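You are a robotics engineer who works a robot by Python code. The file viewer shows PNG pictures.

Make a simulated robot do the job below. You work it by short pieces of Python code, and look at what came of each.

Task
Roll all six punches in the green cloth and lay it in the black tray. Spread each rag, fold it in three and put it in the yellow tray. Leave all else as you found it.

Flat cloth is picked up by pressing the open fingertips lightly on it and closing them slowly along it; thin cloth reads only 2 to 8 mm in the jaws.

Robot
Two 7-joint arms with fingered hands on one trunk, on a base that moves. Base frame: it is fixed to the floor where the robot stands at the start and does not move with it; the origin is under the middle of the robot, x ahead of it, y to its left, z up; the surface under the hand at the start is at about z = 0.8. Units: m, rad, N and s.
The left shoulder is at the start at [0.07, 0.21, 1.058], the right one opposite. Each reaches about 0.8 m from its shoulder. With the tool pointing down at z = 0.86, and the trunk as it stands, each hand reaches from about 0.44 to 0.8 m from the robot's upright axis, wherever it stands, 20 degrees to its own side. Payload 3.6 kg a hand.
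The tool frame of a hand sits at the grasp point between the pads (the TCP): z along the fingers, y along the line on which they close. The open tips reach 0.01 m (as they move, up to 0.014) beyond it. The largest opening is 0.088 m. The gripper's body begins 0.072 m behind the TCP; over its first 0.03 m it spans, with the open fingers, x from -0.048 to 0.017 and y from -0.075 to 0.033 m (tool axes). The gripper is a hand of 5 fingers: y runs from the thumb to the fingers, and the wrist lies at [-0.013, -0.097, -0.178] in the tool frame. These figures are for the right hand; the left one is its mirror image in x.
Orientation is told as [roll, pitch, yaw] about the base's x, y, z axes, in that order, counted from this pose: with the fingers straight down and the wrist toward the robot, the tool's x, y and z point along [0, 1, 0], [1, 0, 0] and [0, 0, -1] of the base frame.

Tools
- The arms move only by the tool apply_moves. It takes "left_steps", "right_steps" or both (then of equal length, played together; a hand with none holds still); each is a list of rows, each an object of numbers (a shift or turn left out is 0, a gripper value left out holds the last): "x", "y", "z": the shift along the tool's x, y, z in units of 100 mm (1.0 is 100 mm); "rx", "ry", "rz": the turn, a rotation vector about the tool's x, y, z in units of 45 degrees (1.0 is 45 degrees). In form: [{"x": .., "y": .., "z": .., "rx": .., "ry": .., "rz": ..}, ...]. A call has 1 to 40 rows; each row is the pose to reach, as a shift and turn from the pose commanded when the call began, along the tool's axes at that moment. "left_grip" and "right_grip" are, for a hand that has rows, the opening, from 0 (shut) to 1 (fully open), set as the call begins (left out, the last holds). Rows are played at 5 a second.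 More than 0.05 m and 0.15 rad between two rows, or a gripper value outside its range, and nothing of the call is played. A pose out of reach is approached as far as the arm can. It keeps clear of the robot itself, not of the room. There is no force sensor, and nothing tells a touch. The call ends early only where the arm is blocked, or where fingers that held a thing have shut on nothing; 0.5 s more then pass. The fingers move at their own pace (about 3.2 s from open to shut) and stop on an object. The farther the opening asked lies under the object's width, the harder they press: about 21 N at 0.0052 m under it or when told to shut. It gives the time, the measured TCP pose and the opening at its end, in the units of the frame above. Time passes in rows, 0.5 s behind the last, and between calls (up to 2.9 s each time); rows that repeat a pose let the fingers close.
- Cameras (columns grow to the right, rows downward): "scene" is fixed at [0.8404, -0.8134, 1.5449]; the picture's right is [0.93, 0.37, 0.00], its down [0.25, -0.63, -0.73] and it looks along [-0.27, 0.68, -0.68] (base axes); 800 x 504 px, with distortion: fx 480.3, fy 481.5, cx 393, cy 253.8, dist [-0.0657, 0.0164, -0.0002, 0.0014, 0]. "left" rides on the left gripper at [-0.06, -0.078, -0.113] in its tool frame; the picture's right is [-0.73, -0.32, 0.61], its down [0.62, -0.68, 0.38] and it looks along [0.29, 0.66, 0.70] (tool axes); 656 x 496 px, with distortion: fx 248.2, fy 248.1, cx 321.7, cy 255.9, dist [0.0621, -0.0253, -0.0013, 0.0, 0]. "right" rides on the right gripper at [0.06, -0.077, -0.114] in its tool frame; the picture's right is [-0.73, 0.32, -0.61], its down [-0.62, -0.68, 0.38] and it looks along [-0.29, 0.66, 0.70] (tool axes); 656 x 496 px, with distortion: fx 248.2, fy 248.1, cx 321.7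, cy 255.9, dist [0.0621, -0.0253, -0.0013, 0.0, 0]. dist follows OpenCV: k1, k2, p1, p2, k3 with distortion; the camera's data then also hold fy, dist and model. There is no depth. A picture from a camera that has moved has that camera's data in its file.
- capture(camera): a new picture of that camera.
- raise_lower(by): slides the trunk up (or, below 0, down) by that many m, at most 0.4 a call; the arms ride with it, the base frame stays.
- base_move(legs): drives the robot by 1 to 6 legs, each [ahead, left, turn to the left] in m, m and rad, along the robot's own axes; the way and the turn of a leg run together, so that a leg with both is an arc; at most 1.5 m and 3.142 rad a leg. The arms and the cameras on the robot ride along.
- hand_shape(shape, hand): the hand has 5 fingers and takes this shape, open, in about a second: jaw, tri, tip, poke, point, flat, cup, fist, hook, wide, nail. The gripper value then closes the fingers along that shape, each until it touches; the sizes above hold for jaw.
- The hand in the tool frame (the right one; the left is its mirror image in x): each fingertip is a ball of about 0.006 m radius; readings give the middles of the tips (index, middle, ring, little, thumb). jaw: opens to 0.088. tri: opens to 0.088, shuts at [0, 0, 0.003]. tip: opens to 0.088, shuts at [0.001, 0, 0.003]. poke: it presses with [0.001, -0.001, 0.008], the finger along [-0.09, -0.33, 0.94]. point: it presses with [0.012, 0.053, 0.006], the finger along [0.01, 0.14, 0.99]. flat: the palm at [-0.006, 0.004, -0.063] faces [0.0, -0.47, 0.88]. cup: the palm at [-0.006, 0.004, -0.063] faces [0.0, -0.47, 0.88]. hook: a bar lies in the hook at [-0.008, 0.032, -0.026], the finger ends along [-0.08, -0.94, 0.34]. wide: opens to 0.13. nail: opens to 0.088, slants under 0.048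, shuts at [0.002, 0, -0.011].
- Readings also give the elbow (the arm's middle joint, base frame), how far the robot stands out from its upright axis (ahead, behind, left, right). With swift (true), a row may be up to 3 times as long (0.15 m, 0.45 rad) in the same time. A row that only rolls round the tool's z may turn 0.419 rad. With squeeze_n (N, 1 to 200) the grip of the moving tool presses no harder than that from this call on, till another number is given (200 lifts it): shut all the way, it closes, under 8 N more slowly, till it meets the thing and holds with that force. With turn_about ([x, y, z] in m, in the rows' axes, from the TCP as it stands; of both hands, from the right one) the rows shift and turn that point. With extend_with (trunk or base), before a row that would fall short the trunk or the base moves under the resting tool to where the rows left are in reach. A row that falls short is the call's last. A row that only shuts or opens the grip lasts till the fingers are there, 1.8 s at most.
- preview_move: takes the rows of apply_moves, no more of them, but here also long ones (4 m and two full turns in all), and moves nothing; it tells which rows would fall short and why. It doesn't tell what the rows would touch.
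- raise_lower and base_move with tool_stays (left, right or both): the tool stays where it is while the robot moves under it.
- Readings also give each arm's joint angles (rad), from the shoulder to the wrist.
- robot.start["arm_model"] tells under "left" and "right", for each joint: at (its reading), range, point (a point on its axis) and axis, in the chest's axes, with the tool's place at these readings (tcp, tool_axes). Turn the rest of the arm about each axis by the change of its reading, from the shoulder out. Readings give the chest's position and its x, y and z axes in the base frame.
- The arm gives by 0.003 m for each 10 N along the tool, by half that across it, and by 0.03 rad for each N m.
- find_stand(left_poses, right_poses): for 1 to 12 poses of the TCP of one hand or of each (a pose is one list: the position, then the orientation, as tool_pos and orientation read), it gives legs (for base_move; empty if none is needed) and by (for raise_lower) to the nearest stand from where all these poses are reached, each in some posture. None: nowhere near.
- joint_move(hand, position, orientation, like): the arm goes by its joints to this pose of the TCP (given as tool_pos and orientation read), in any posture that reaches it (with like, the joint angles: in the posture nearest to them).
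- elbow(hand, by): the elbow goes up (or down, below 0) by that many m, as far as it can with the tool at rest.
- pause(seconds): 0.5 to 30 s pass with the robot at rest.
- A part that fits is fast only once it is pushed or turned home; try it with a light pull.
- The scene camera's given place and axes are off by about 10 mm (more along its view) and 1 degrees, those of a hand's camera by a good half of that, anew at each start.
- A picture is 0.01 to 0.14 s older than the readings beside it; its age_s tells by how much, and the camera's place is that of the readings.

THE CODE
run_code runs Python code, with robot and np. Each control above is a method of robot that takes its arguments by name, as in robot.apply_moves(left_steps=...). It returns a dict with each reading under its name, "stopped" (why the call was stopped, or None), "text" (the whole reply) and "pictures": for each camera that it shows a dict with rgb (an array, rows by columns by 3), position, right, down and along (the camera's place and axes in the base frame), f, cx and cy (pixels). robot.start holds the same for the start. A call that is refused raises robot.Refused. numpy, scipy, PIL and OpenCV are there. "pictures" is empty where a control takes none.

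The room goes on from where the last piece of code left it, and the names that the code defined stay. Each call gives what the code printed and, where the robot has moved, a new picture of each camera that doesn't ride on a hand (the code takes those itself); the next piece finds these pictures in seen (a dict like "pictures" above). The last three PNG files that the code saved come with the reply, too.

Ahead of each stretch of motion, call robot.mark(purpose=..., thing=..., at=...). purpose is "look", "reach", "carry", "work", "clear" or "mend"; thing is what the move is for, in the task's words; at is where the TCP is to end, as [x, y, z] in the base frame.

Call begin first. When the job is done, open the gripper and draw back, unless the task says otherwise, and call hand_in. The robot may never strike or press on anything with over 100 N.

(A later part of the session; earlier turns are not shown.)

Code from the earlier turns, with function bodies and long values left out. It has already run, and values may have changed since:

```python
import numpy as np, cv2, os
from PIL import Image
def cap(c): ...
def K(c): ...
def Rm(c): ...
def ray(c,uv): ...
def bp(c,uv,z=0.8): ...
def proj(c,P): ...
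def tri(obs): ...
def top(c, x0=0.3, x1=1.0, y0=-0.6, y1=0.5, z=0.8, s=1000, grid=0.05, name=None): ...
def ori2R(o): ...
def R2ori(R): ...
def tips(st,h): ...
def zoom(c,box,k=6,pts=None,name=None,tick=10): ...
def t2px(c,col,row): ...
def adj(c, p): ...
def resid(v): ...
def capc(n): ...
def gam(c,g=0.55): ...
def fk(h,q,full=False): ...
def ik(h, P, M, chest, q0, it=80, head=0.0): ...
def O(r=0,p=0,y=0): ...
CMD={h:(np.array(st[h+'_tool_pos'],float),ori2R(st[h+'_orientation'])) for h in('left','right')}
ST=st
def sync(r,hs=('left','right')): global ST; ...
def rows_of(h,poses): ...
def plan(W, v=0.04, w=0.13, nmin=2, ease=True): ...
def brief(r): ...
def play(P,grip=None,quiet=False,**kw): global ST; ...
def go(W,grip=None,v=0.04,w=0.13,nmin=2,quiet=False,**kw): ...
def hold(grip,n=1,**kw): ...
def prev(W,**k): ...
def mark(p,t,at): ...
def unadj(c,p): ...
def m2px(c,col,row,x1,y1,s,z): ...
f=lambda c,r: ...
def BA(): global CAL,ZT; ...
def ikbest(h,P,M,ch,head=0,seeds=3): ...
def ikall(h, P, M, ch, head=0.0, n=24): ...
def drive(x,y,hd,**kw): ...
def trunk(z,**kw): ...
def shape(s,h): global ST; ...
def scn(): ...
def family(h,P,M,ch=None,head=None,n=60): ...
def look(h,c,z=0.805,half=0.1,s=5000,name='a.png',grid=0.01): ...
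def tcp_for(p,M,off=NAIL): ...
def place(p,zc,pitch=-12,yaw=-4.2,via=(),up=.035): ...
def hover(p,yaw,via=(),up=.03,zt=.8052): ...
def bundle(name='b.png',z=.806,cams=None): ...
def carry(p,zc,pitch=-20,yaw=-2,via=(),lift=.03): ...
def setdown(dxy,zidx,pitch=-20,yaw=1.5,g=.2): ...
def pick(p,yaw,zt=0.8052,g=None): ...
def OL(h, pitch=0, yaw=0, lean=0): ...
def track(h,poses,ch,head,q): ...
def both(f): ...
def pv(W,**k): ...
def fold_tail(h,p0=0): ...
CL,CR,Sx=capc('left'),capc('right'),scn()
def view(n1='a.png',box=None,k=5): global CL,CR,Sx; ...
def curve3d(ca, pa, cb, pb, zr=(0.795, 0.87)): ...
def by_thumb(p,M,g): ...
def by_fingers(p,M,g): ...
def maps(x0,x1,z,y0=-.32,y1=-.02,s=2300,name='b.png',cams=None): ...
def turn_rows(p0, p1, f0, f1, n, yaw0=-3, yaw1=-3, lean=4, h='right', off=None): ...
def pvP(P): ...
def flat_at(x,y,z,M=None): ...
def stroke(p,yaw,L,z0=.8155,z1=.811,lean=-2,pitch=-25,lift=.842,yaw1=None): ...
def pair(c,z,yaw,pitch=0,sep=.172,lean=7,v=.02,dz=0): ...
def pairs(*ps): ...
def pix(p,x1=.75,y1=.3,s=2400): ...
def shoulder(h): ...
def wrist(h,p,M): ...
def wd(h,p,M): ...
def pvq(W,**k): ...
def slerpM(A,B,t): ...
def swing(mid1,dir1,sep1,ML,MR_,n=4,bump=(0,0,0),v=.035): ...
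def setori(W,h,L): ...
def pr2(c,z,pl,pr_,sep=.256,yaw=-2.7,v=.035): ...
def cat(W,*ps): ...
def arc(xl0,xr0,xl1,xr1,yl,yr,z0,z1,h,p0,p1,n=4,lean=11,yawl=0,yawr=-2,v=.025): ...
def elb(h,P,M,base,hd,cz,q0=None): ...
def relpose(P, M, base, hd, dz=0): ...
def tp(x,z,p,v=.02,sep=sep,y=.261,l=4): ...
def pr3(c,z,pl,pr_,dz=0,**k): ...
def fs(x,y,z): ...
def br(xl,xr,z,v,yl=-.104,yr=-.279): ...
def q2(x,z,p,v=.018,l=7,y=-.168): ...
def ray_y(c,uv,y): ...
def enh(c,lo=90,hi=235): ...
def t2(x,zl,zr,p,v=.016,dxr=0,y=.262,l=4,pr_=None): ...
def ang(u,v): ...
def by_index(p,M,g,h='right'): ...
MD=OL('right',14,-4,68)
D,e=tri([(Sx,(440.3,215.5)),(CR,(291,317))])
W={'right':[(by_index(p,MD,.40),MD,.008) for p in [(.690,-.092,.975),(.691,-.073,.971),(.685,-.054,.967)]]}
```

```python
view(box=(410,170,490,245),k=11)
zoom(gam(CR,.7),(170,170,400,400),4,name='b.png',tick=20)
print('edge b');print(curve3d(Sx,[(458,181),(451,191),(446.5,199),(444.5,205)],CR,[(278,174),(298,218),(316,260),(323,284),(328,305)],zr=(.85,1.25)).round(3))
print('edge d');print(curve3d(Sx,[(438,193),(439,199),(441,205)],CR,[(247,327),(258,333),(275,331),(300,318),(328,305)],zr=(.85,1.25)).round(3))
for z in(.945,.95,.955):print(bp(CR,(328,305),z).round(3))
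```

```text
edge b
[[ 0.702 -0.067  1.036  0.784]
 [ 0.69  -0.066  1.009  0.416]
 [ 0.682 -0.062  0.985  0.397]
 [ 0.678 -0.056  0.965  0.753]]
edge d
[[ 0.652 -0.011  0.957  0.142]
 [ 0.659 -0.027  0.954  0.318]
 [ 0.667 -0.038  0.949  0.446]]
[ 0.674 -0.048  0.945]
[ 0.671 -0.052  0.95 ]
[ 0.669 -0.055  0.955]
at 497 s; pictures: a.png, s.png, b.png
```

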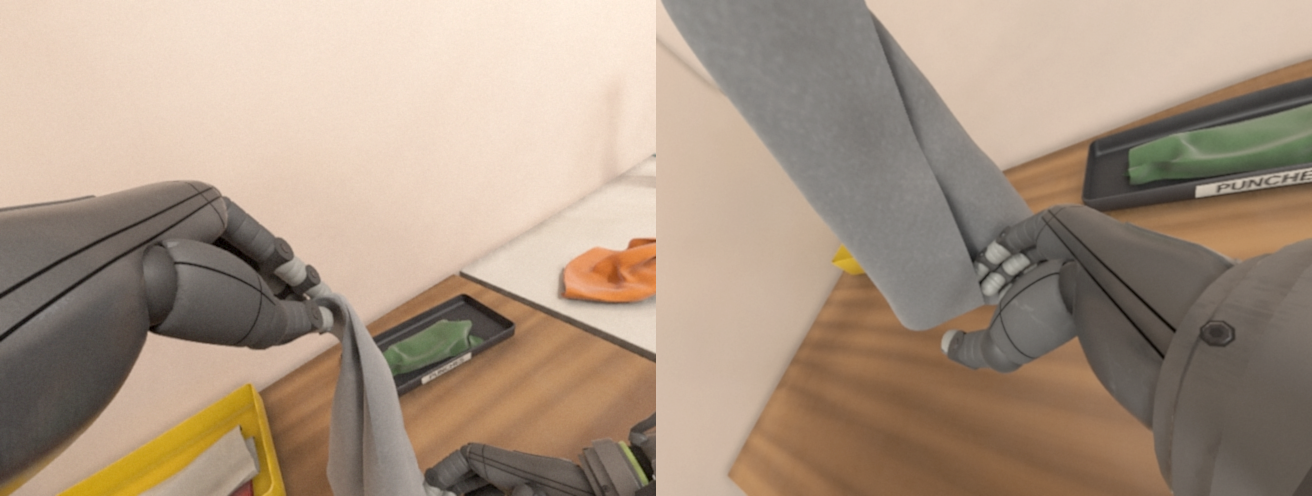

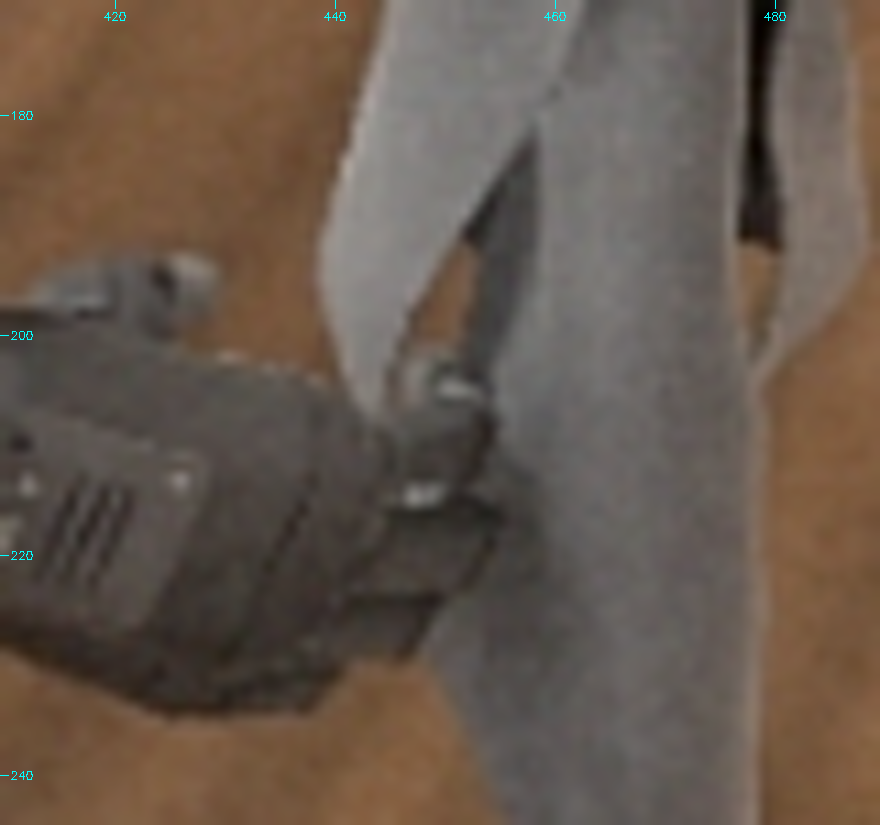

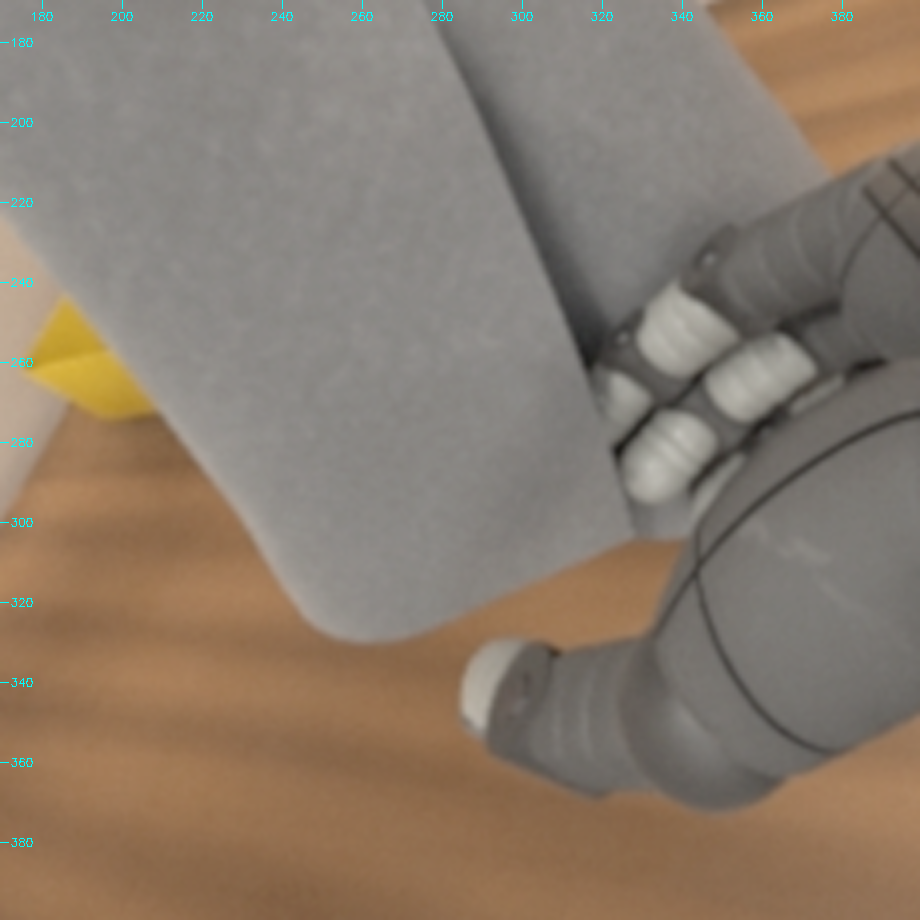

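```python
W={'right':[(by_index(p,MD,.40),MD,.008) for p in [(.691,-.046,.967),(.688,-.027,.967)]]}
r=go(W)
view(box=(410,170,490,245),k=11)
zoom(gam(CR,.7),(170,170,400,400),4,name='b.png',tick=20)
print(tips(ST,'right').round(4))
```

```text
t=498.6 stopped=None
 l [ 0.7184 -0.0408  1.2002] ori[-29.7 -21.7 -13.3] w=0.0000 el[0.49 0.3  1.13] q[ 0.58  0.67 -0.51  2.4   0.68 -1.23  0.97]
 r [ 0.6639 -0.0291  0.9695] ori[68.  13.9 -4.3] w=0.0351 el[ 0.44 -0.45  1.09] q[ 0.48  0.6  -1.25  1.92  0.09 -0.47  2.16] 
 chest [0.2517, -0.0815, 1.3198] base [0.2484, -0.0829, -0.041]
[[ 0.6884 -0.0262  0.9674]
 [ 0.6843 -0.0301  0.9542]
 [ 0.6817 -0.0388  0.9435]
 [ 0.6803 -0.054   0.9344]
 [ 0.6404 -0.0254  0.9743]]
at 499 s; pictures: scene, a.png, s.png, b.png
```

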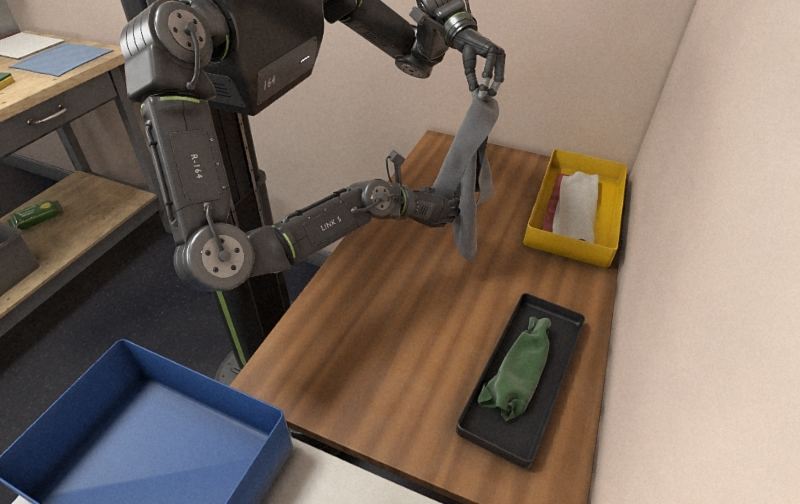

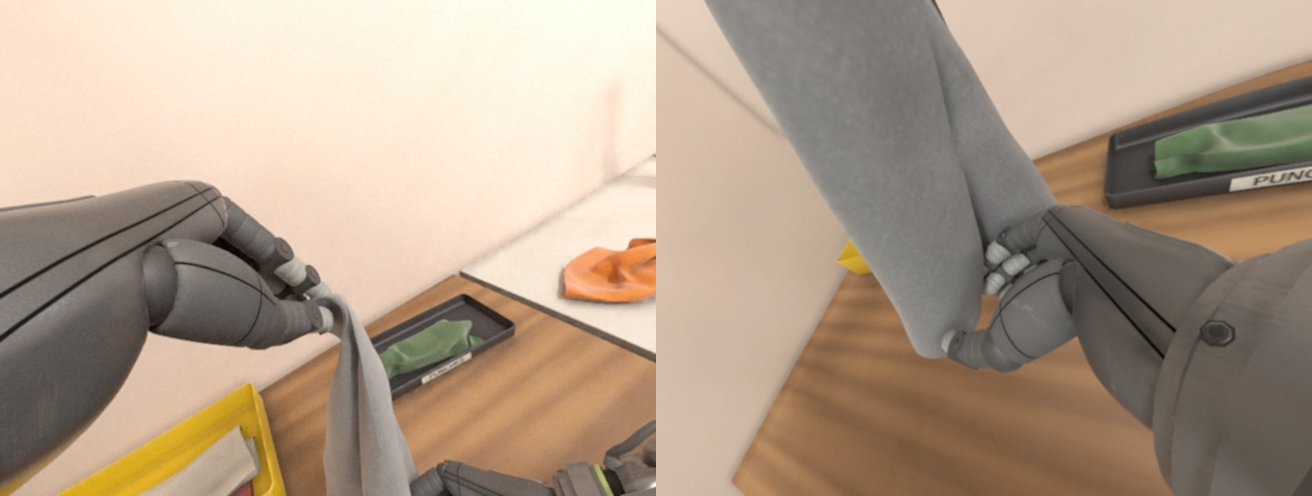

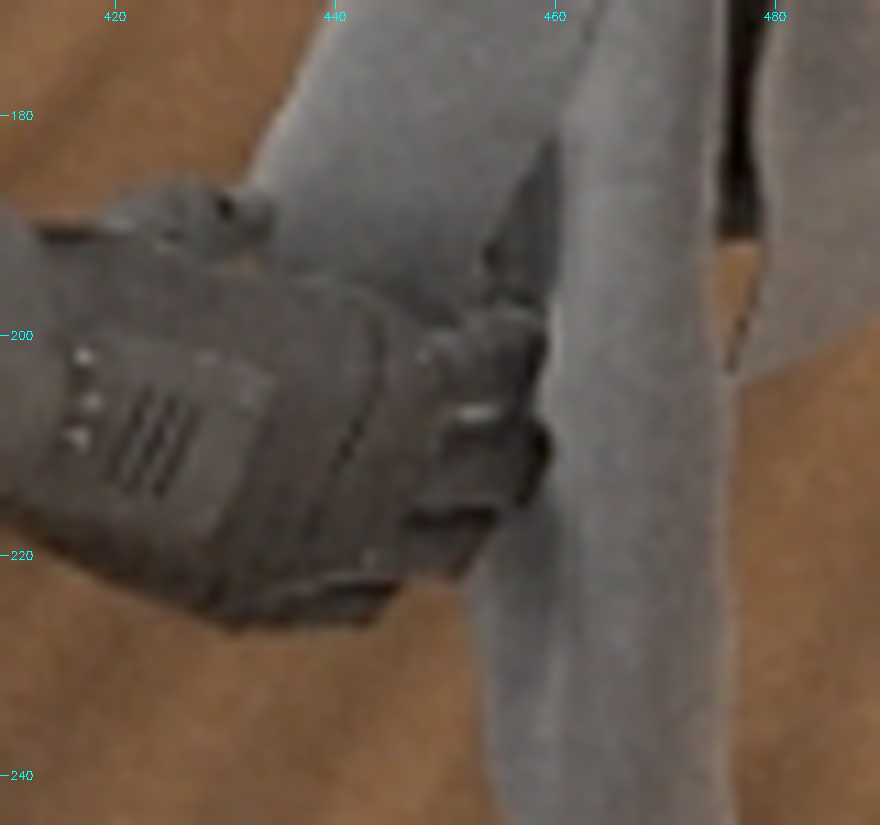

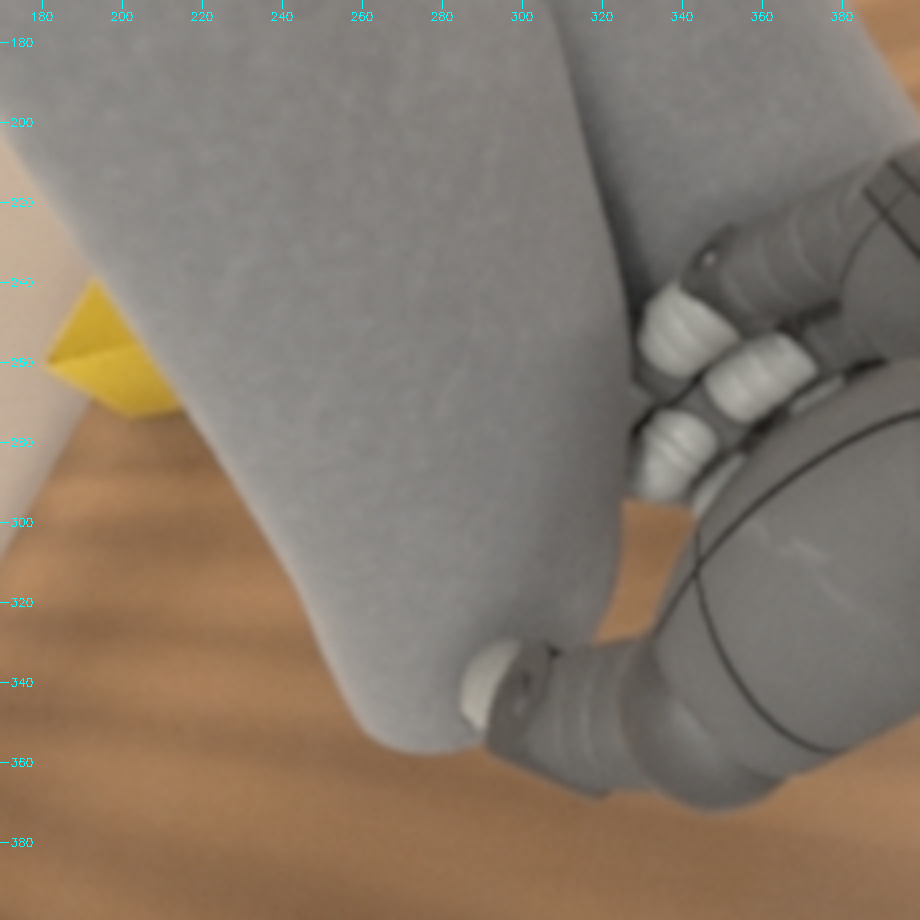

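```python
mark('mend','grey rag',by_index([.71,-.04,.968],MD,.62))
W={'right':[(by_index(p,MD,.62),MD,.006) for p in [(.712,-.044,.968)]]}
r=go(W,grip={'right':.62},nmin=5)
view(box=(410,170,490,245),k=11)
zoom(gam(CR,.7),(170,170,400,400),4,name='b.png',tick=20)
print(tips(ST,'right').round(4))
```

```text
t=500.6 stopped=None
 l [ 0.7184 -0.0411  1.2002] ori[-29.7 -21.7 -13.3] w=0.0000 el[0.49 0.3  1.13] q[ 0.58  0.67 -0.51  2.4   0.68 -1.23  0.97]
 r [ 0.6786 -0.0457  0.973 ] ori[68.1 13.9 -4.2] w=0.0534 el[ 0.44 -0.46  1.1 ] q[ 0.53  0.64 -1.26  1.91  0.16 -0.43  2.14] 
 chest [0.2518, -0.0817, 1.3198] base [0.2484, -0.0829, -0.041]
[[ 0.712  -0.0429  0.9693]
 [ 0.7092 -0.0478  0.9547]
 [ 0.7043 -0.056   0.9445]
 [ 0.7033 -0.0712  0.9362]
 [ 0.6455 -0.0422  0.9805]]
at 501 s; pictures: scene, a.png, s.png, b.png
```

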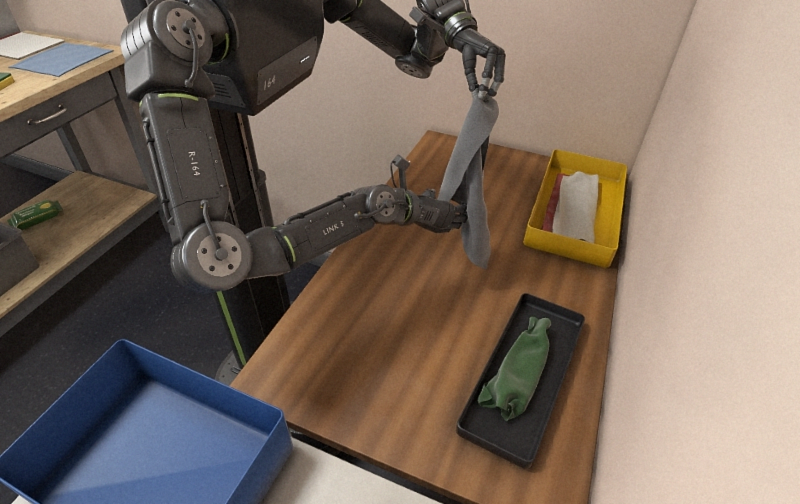

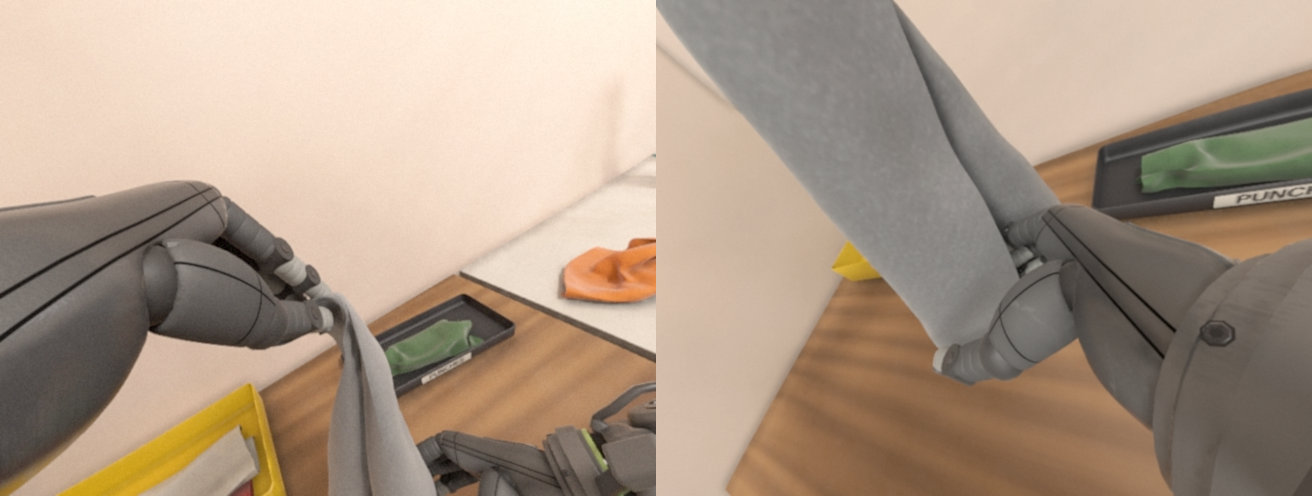

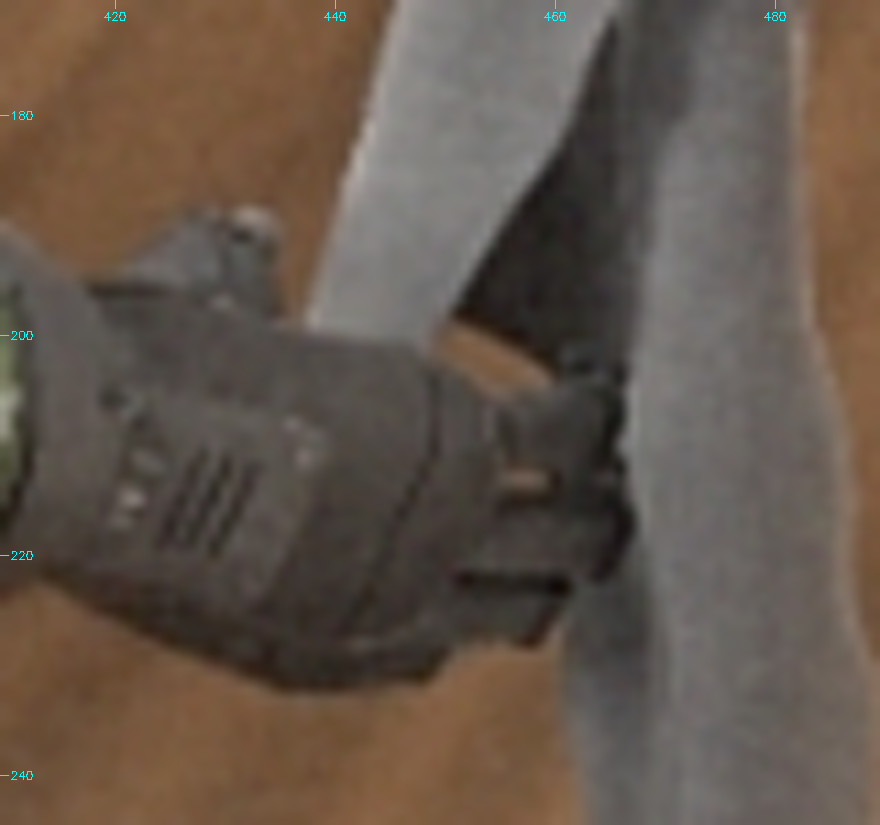

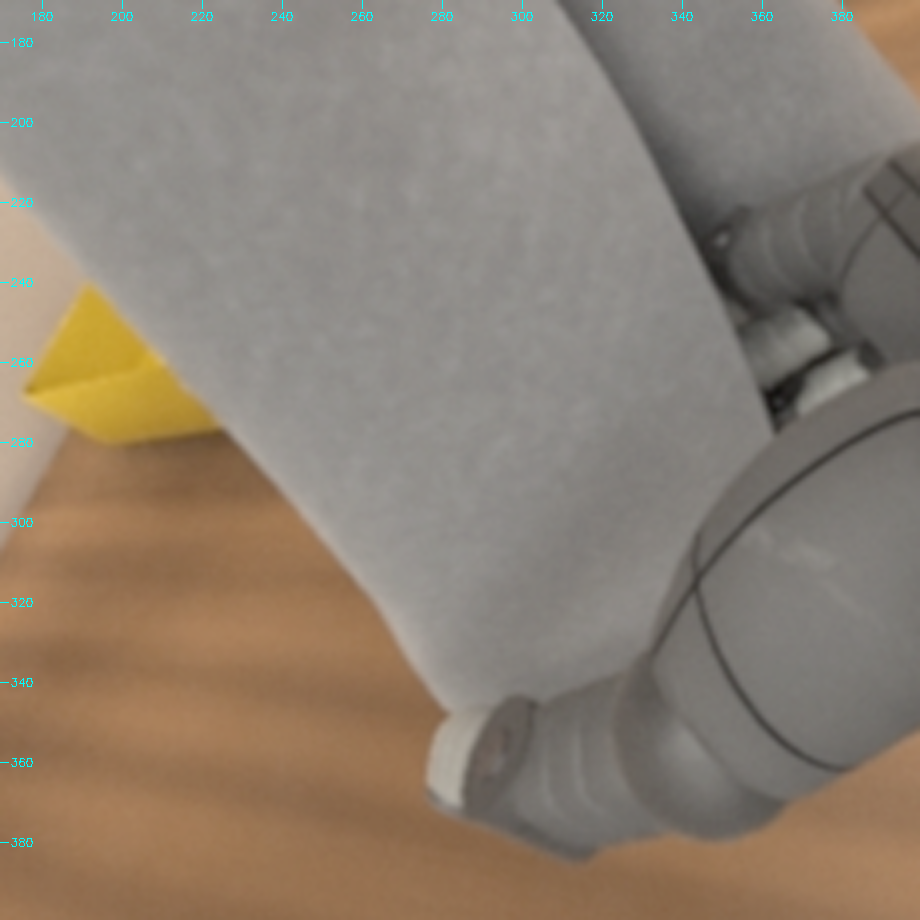

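```python
view(box=(410,160,490,235),k=11)
zoom(gam(CR,.7),(200,140,420,400),4,name='b.png',tick=20)
print('edge b');print(curve3d(Sx,[(465,172),(461,182),(457,188),(453,194),(449.5,200)],CR,[(290,130),(310,172),(330,203),(345,235),(363,277),(378,312)],zr=(.85,1.25)).round(3))
print('fold');print(curve3d(Sx,[(443,178),(440,188),(437.5,198)],CR,[(170,210),(226,277),(260,315),(282,348),(290,360)],zr=(.85,1.25)).round(3))
```

```text
edge b
[[ 0.714 -0.073  1.063 24.423]
 [ 0.71  -0.08   1.044  2.001]
 [ 0.704 -0.081  1.029  1.167]
 [ 0.698 -0.082  1.015  1.118]
 [ 0.692 -0.081  0.998  1.323]]
fold
[[ 0.665 -0.035  1.013  1.268]
 [ 0.659 -0.027  0.982  0.799]
 [ 0.653 -0.016  0.948  2.23 ]]
at 503 s; pictures: a.png, s.png, b.png
```

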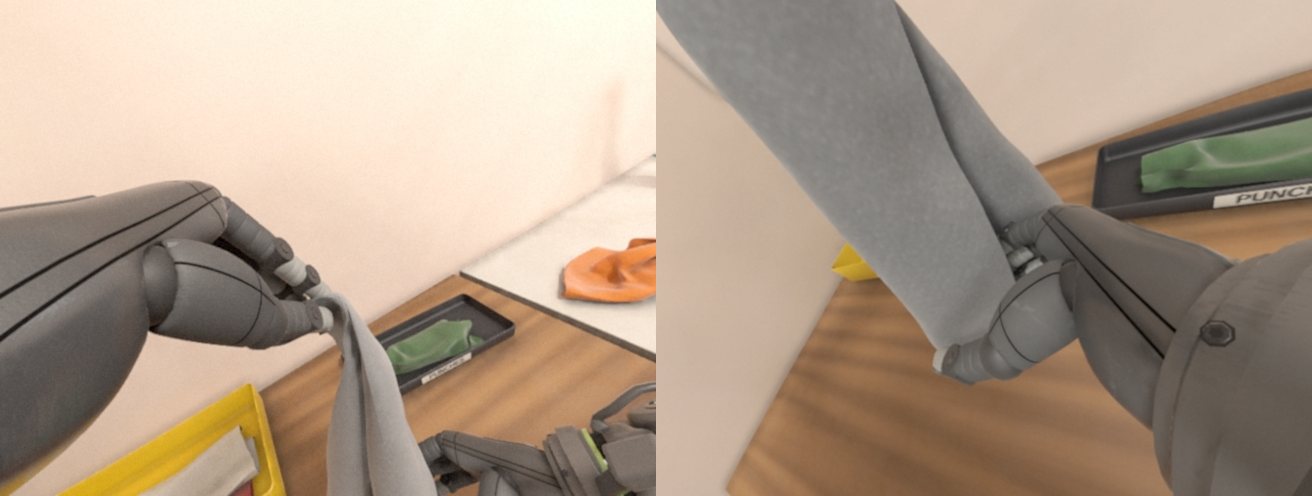

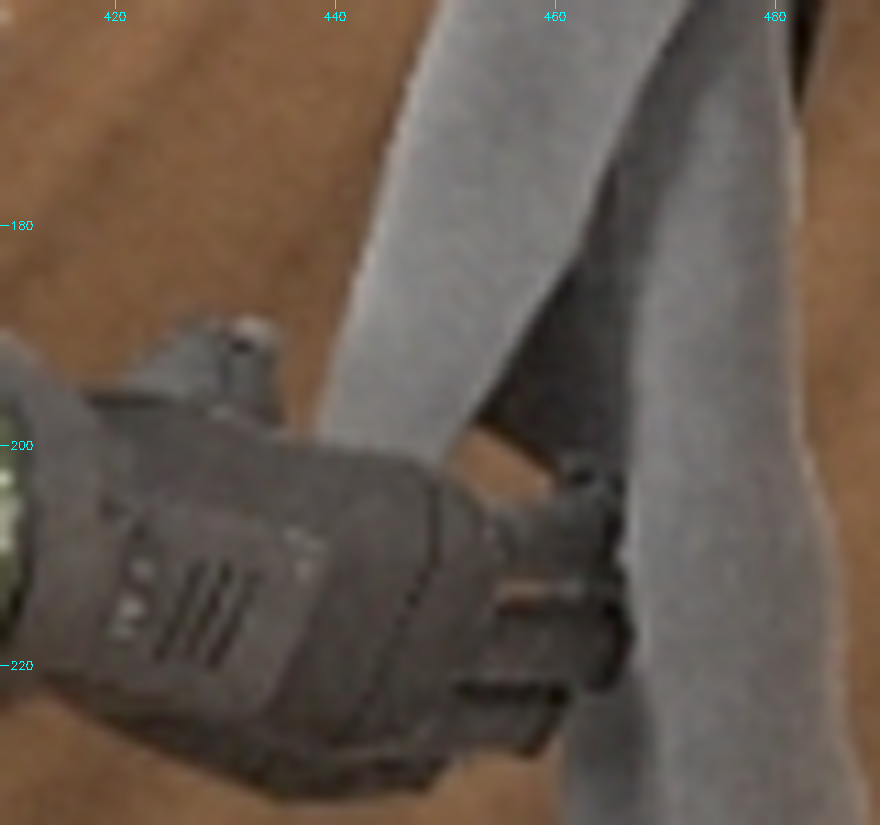

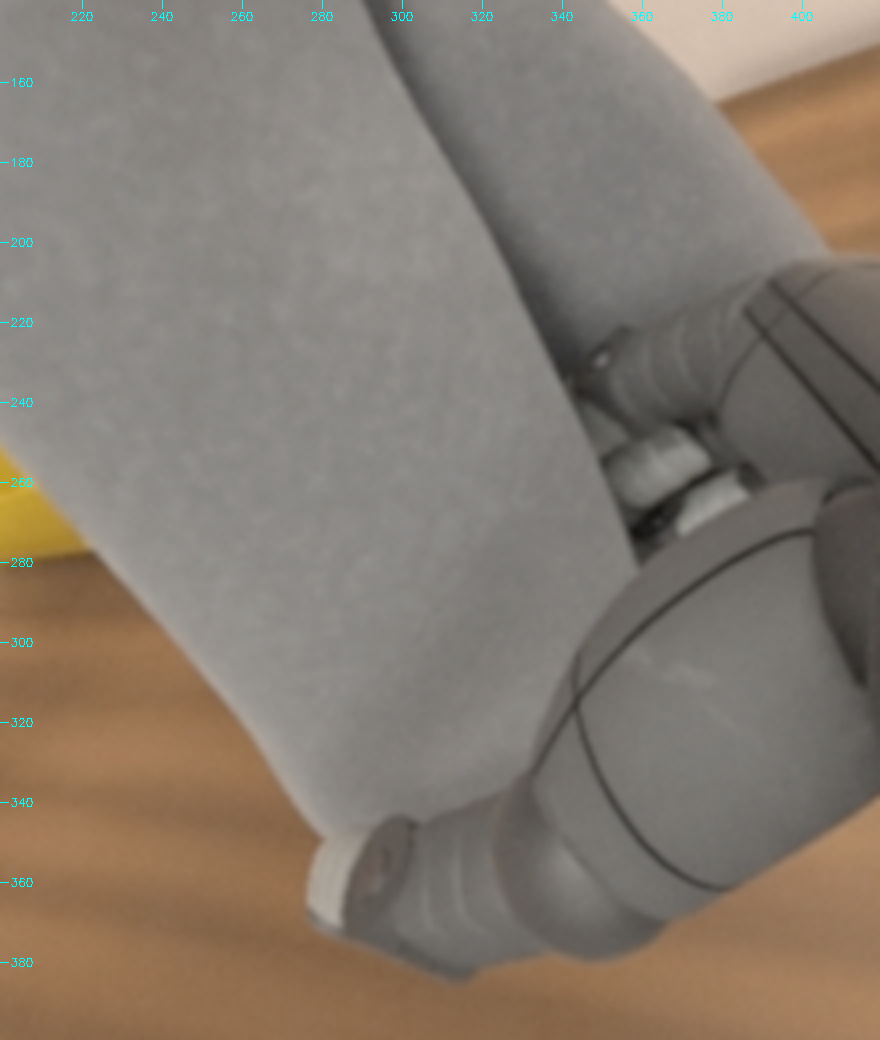

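```python
mark('reach','grey rag',[.677,-.054,.965])
W={'right':[(np.array([.678,-.054,.965]),MD,.003)]}
r=go(W,grip={'right':.16},nmin=6)
view(box=(410,160,490,235),k=11)
zoom(gam(CR,.7),(200,140,420,400),4,name='b.png',tick=20)
print(tips(ST,'right').round(4))
```

```text
t=505.2 stopped=None
 l [ 0.7184 -0.0411  1.2002] ori[-29.7 -21.7 -13.3] w=0.0000 el[0.49 0.3  1.13] q[ 0.58  0.67 -0.51  2.4   0.68 -1.23  0.97]
 r [ 0.678  -0.0532  0.9654] ori[68.  13.9 -4.2] w=0.0101 el[ 0.44 -0.46  1.1 ] q[ 0.52  0.65 -1.26  1.89  0.15 -0.4   2.14] 
 chest [0.2518, -0.0817, 1.3198] base [0.2484, -0.0829, -0.041]
[[ 0.687  -0.0501  0.9654]
 [ 0.6841 -0.0548  0.9547]
 [ 0.6778 -0.0613  0.9424]
 [ 0.6766 -0.0767  0.9342]
 [ 0.6714 -0.0521  0.968 ]]
at 505 s; pictures: scene, a.png, s.png, b.png
```

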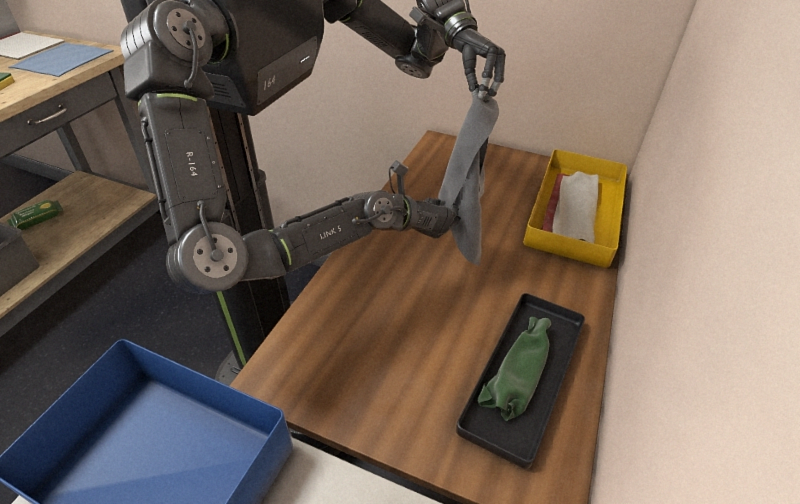

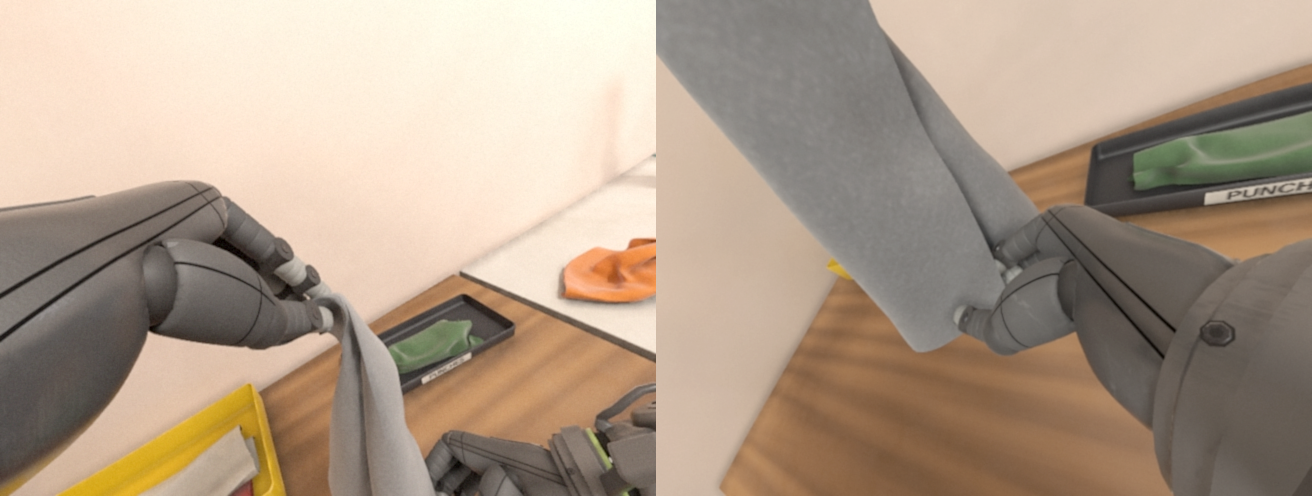

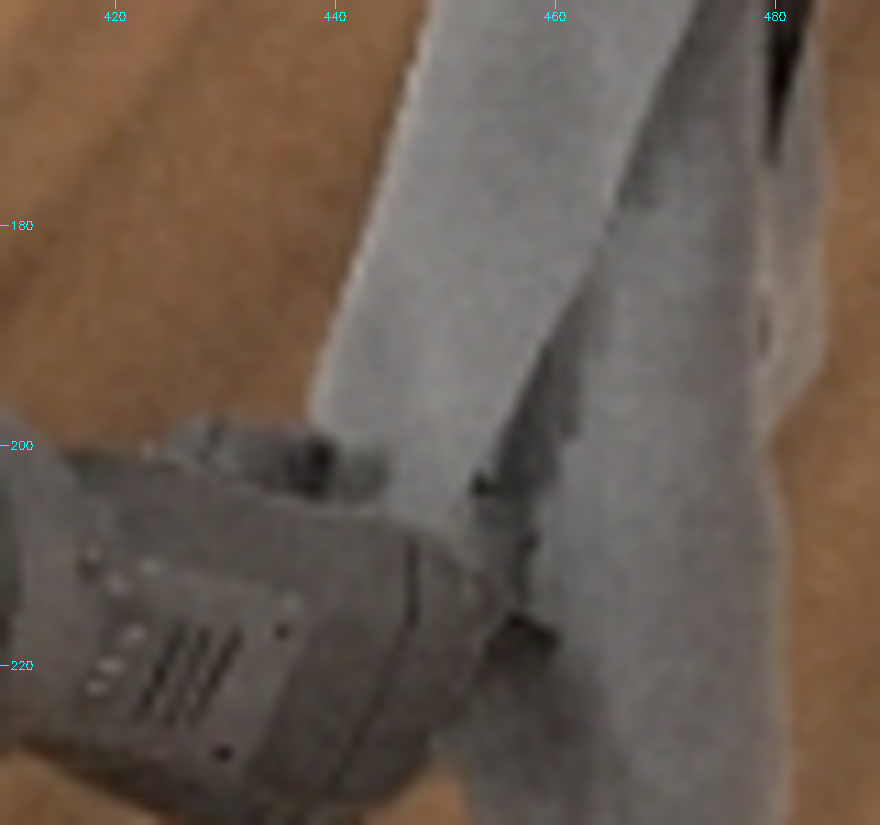

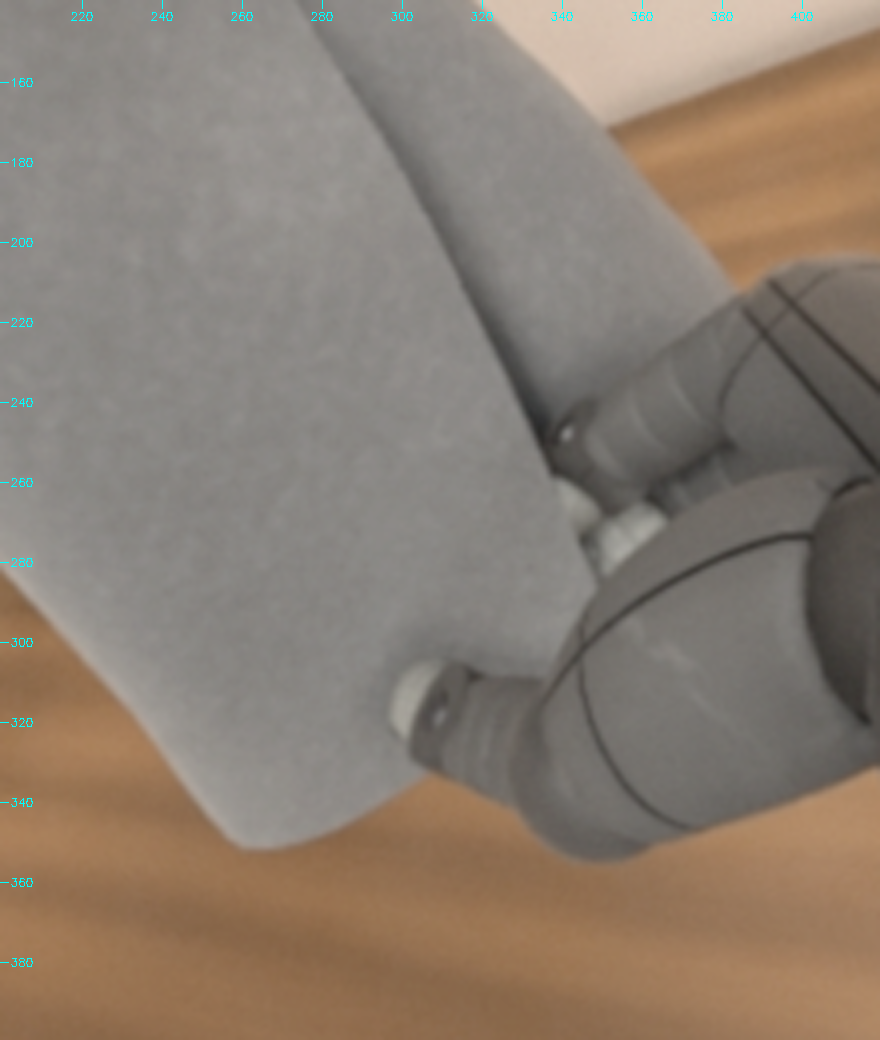

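```python
r=hold({'right':0},n=4,squeeze_n=12)
print(np.linalg.norm(CMD['left'][0]-CMD['right'][0]))
W=swing((.72,-.09,1.09),(0.04,1,0),.234,OL('left',-20,-2,26),OL('right',-20,-2,26),n=4,bump=(0,0,.012),v=.03)
print(pvq(W,w=.1))
for h in W:
    print([round(wd(h,w[0],w[1]),3) for w in W[h]])
```

```text
t=508.4 stopped=None
 l [ 0.7184 -0.0411  1.2002] ori[-29.7 -21.7 -13.3] w=0.0000 el[0.49 0.3  1.13] q[ 0.58  0.67 -0.51  2.4   0.68 -1.23  0.97]
 r [ 0.678  -0.0531  0.9656] ori[68.  13.9 -4.2] w=0.0000 el[ 0.44 -0.46  1.1 ] q[ 0.52  0.65 -1.26  1.89  0.15 -0.4   2.14] 
 chest [0.2518, -0.0817, 1.3198] base [0.2484, -0.0829, -0.041]
0.2391338537304996
(True, 11, 'every row is in reach')
[np.float64(0.271), np.float64(0.269), np.float64(0.272), np.float64(0.282)]
[np.float64(0.362), np.float64(0.329), np.float64(0.303), np.float64(0.284)]
at 508 s; pictures: scene
```

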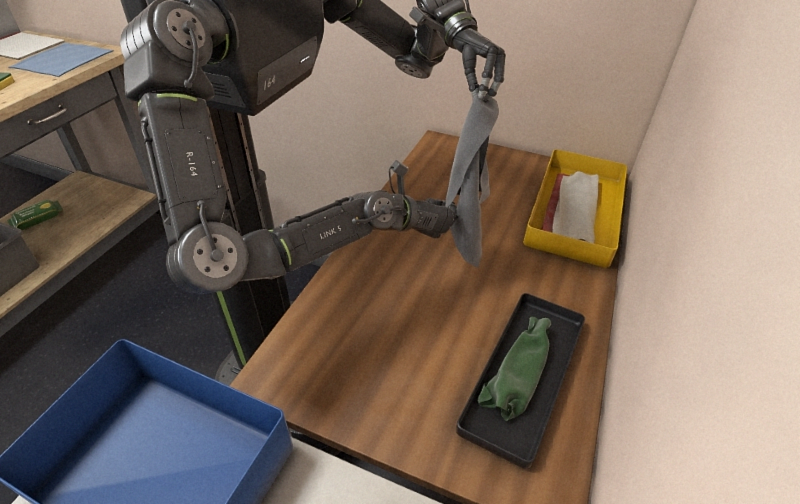

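```python
mark('work','grey rag',[.72,-.207,1.09])
r=go(W,w=.09)
view(box=(380,110,560,300),k=5)
```

```text
t=511.4 stopped=None
 l [0.7241 0.0265 1.0902] ori[-25.7 -19.8  -3.1] w=0.0000 el[0.4  0.33 1.1 ] q[ 0.18  0.78 -0.43  2.37  0.38 -1.02  1.  ]
 r [ 0.7147 -0.2066  1.09  ] ori[ 26.1 -20.   -2.2] w=0.0000 el[ 0.44 -0.56  1.22] q[ 0.93  1.06 -1.34  2.36  0.14 -0.94  1.69] 
 chest [0.2515, -0.082, 1.3208] base [0.2484, -0.0829, -0.041]
at 512 s; pictures: scene, a.png, s.png
```

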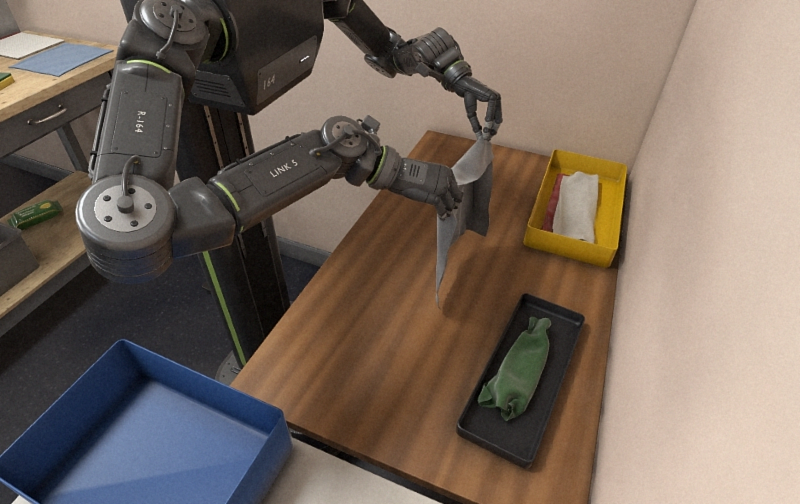

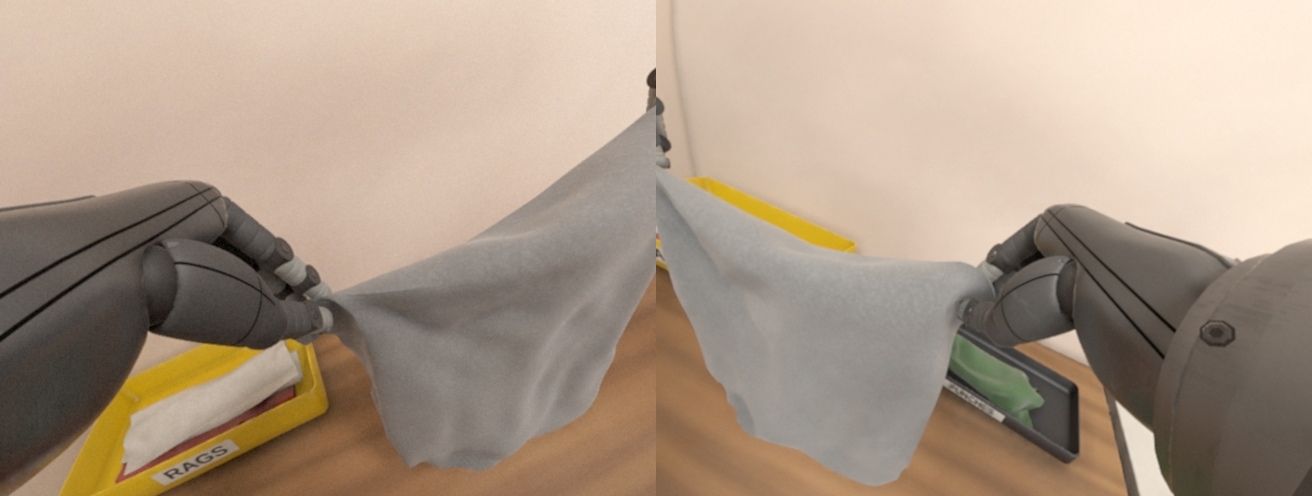

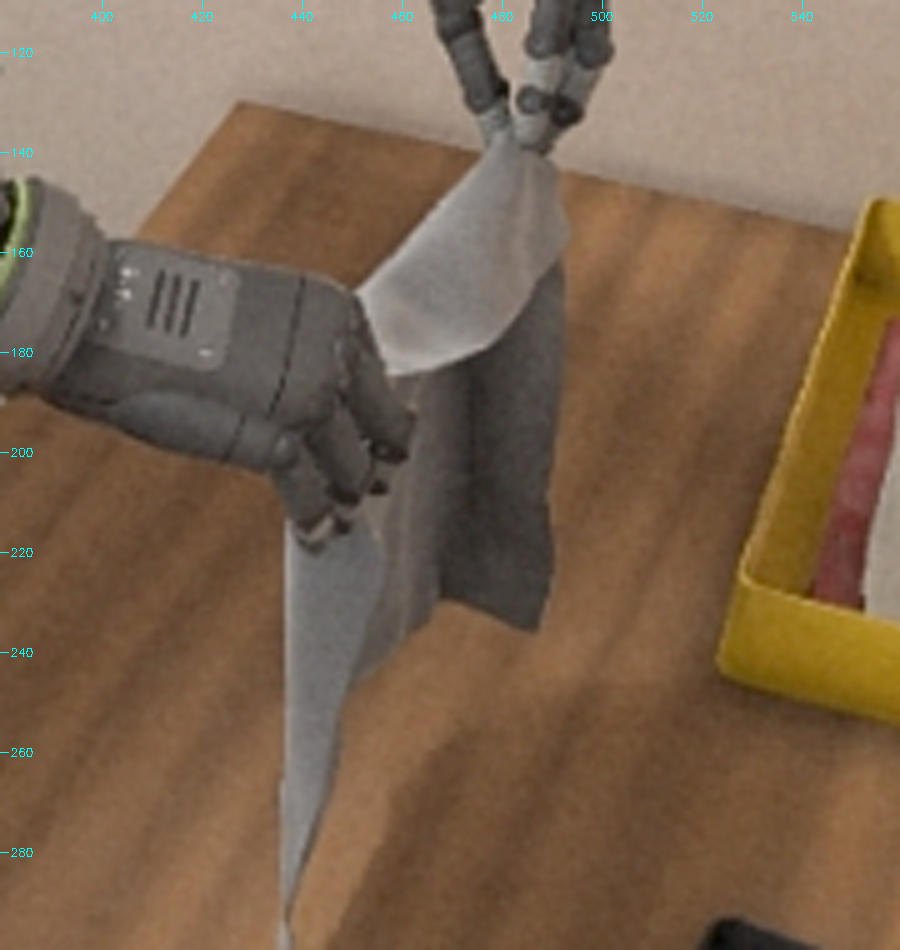

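```python
view(box=(410,120,520,320),k=5)
a=zoom(gam(CL,.7),(300,180,656,496),2,tick=20);b=zoom(gam(CR,.7),(0,180,356,496),2,tick=20)
Image.fromarray(np.hstack([a,b])).save('b.png')
```

```text
at 513 s; pictures: a.png, s.png, b.png
```

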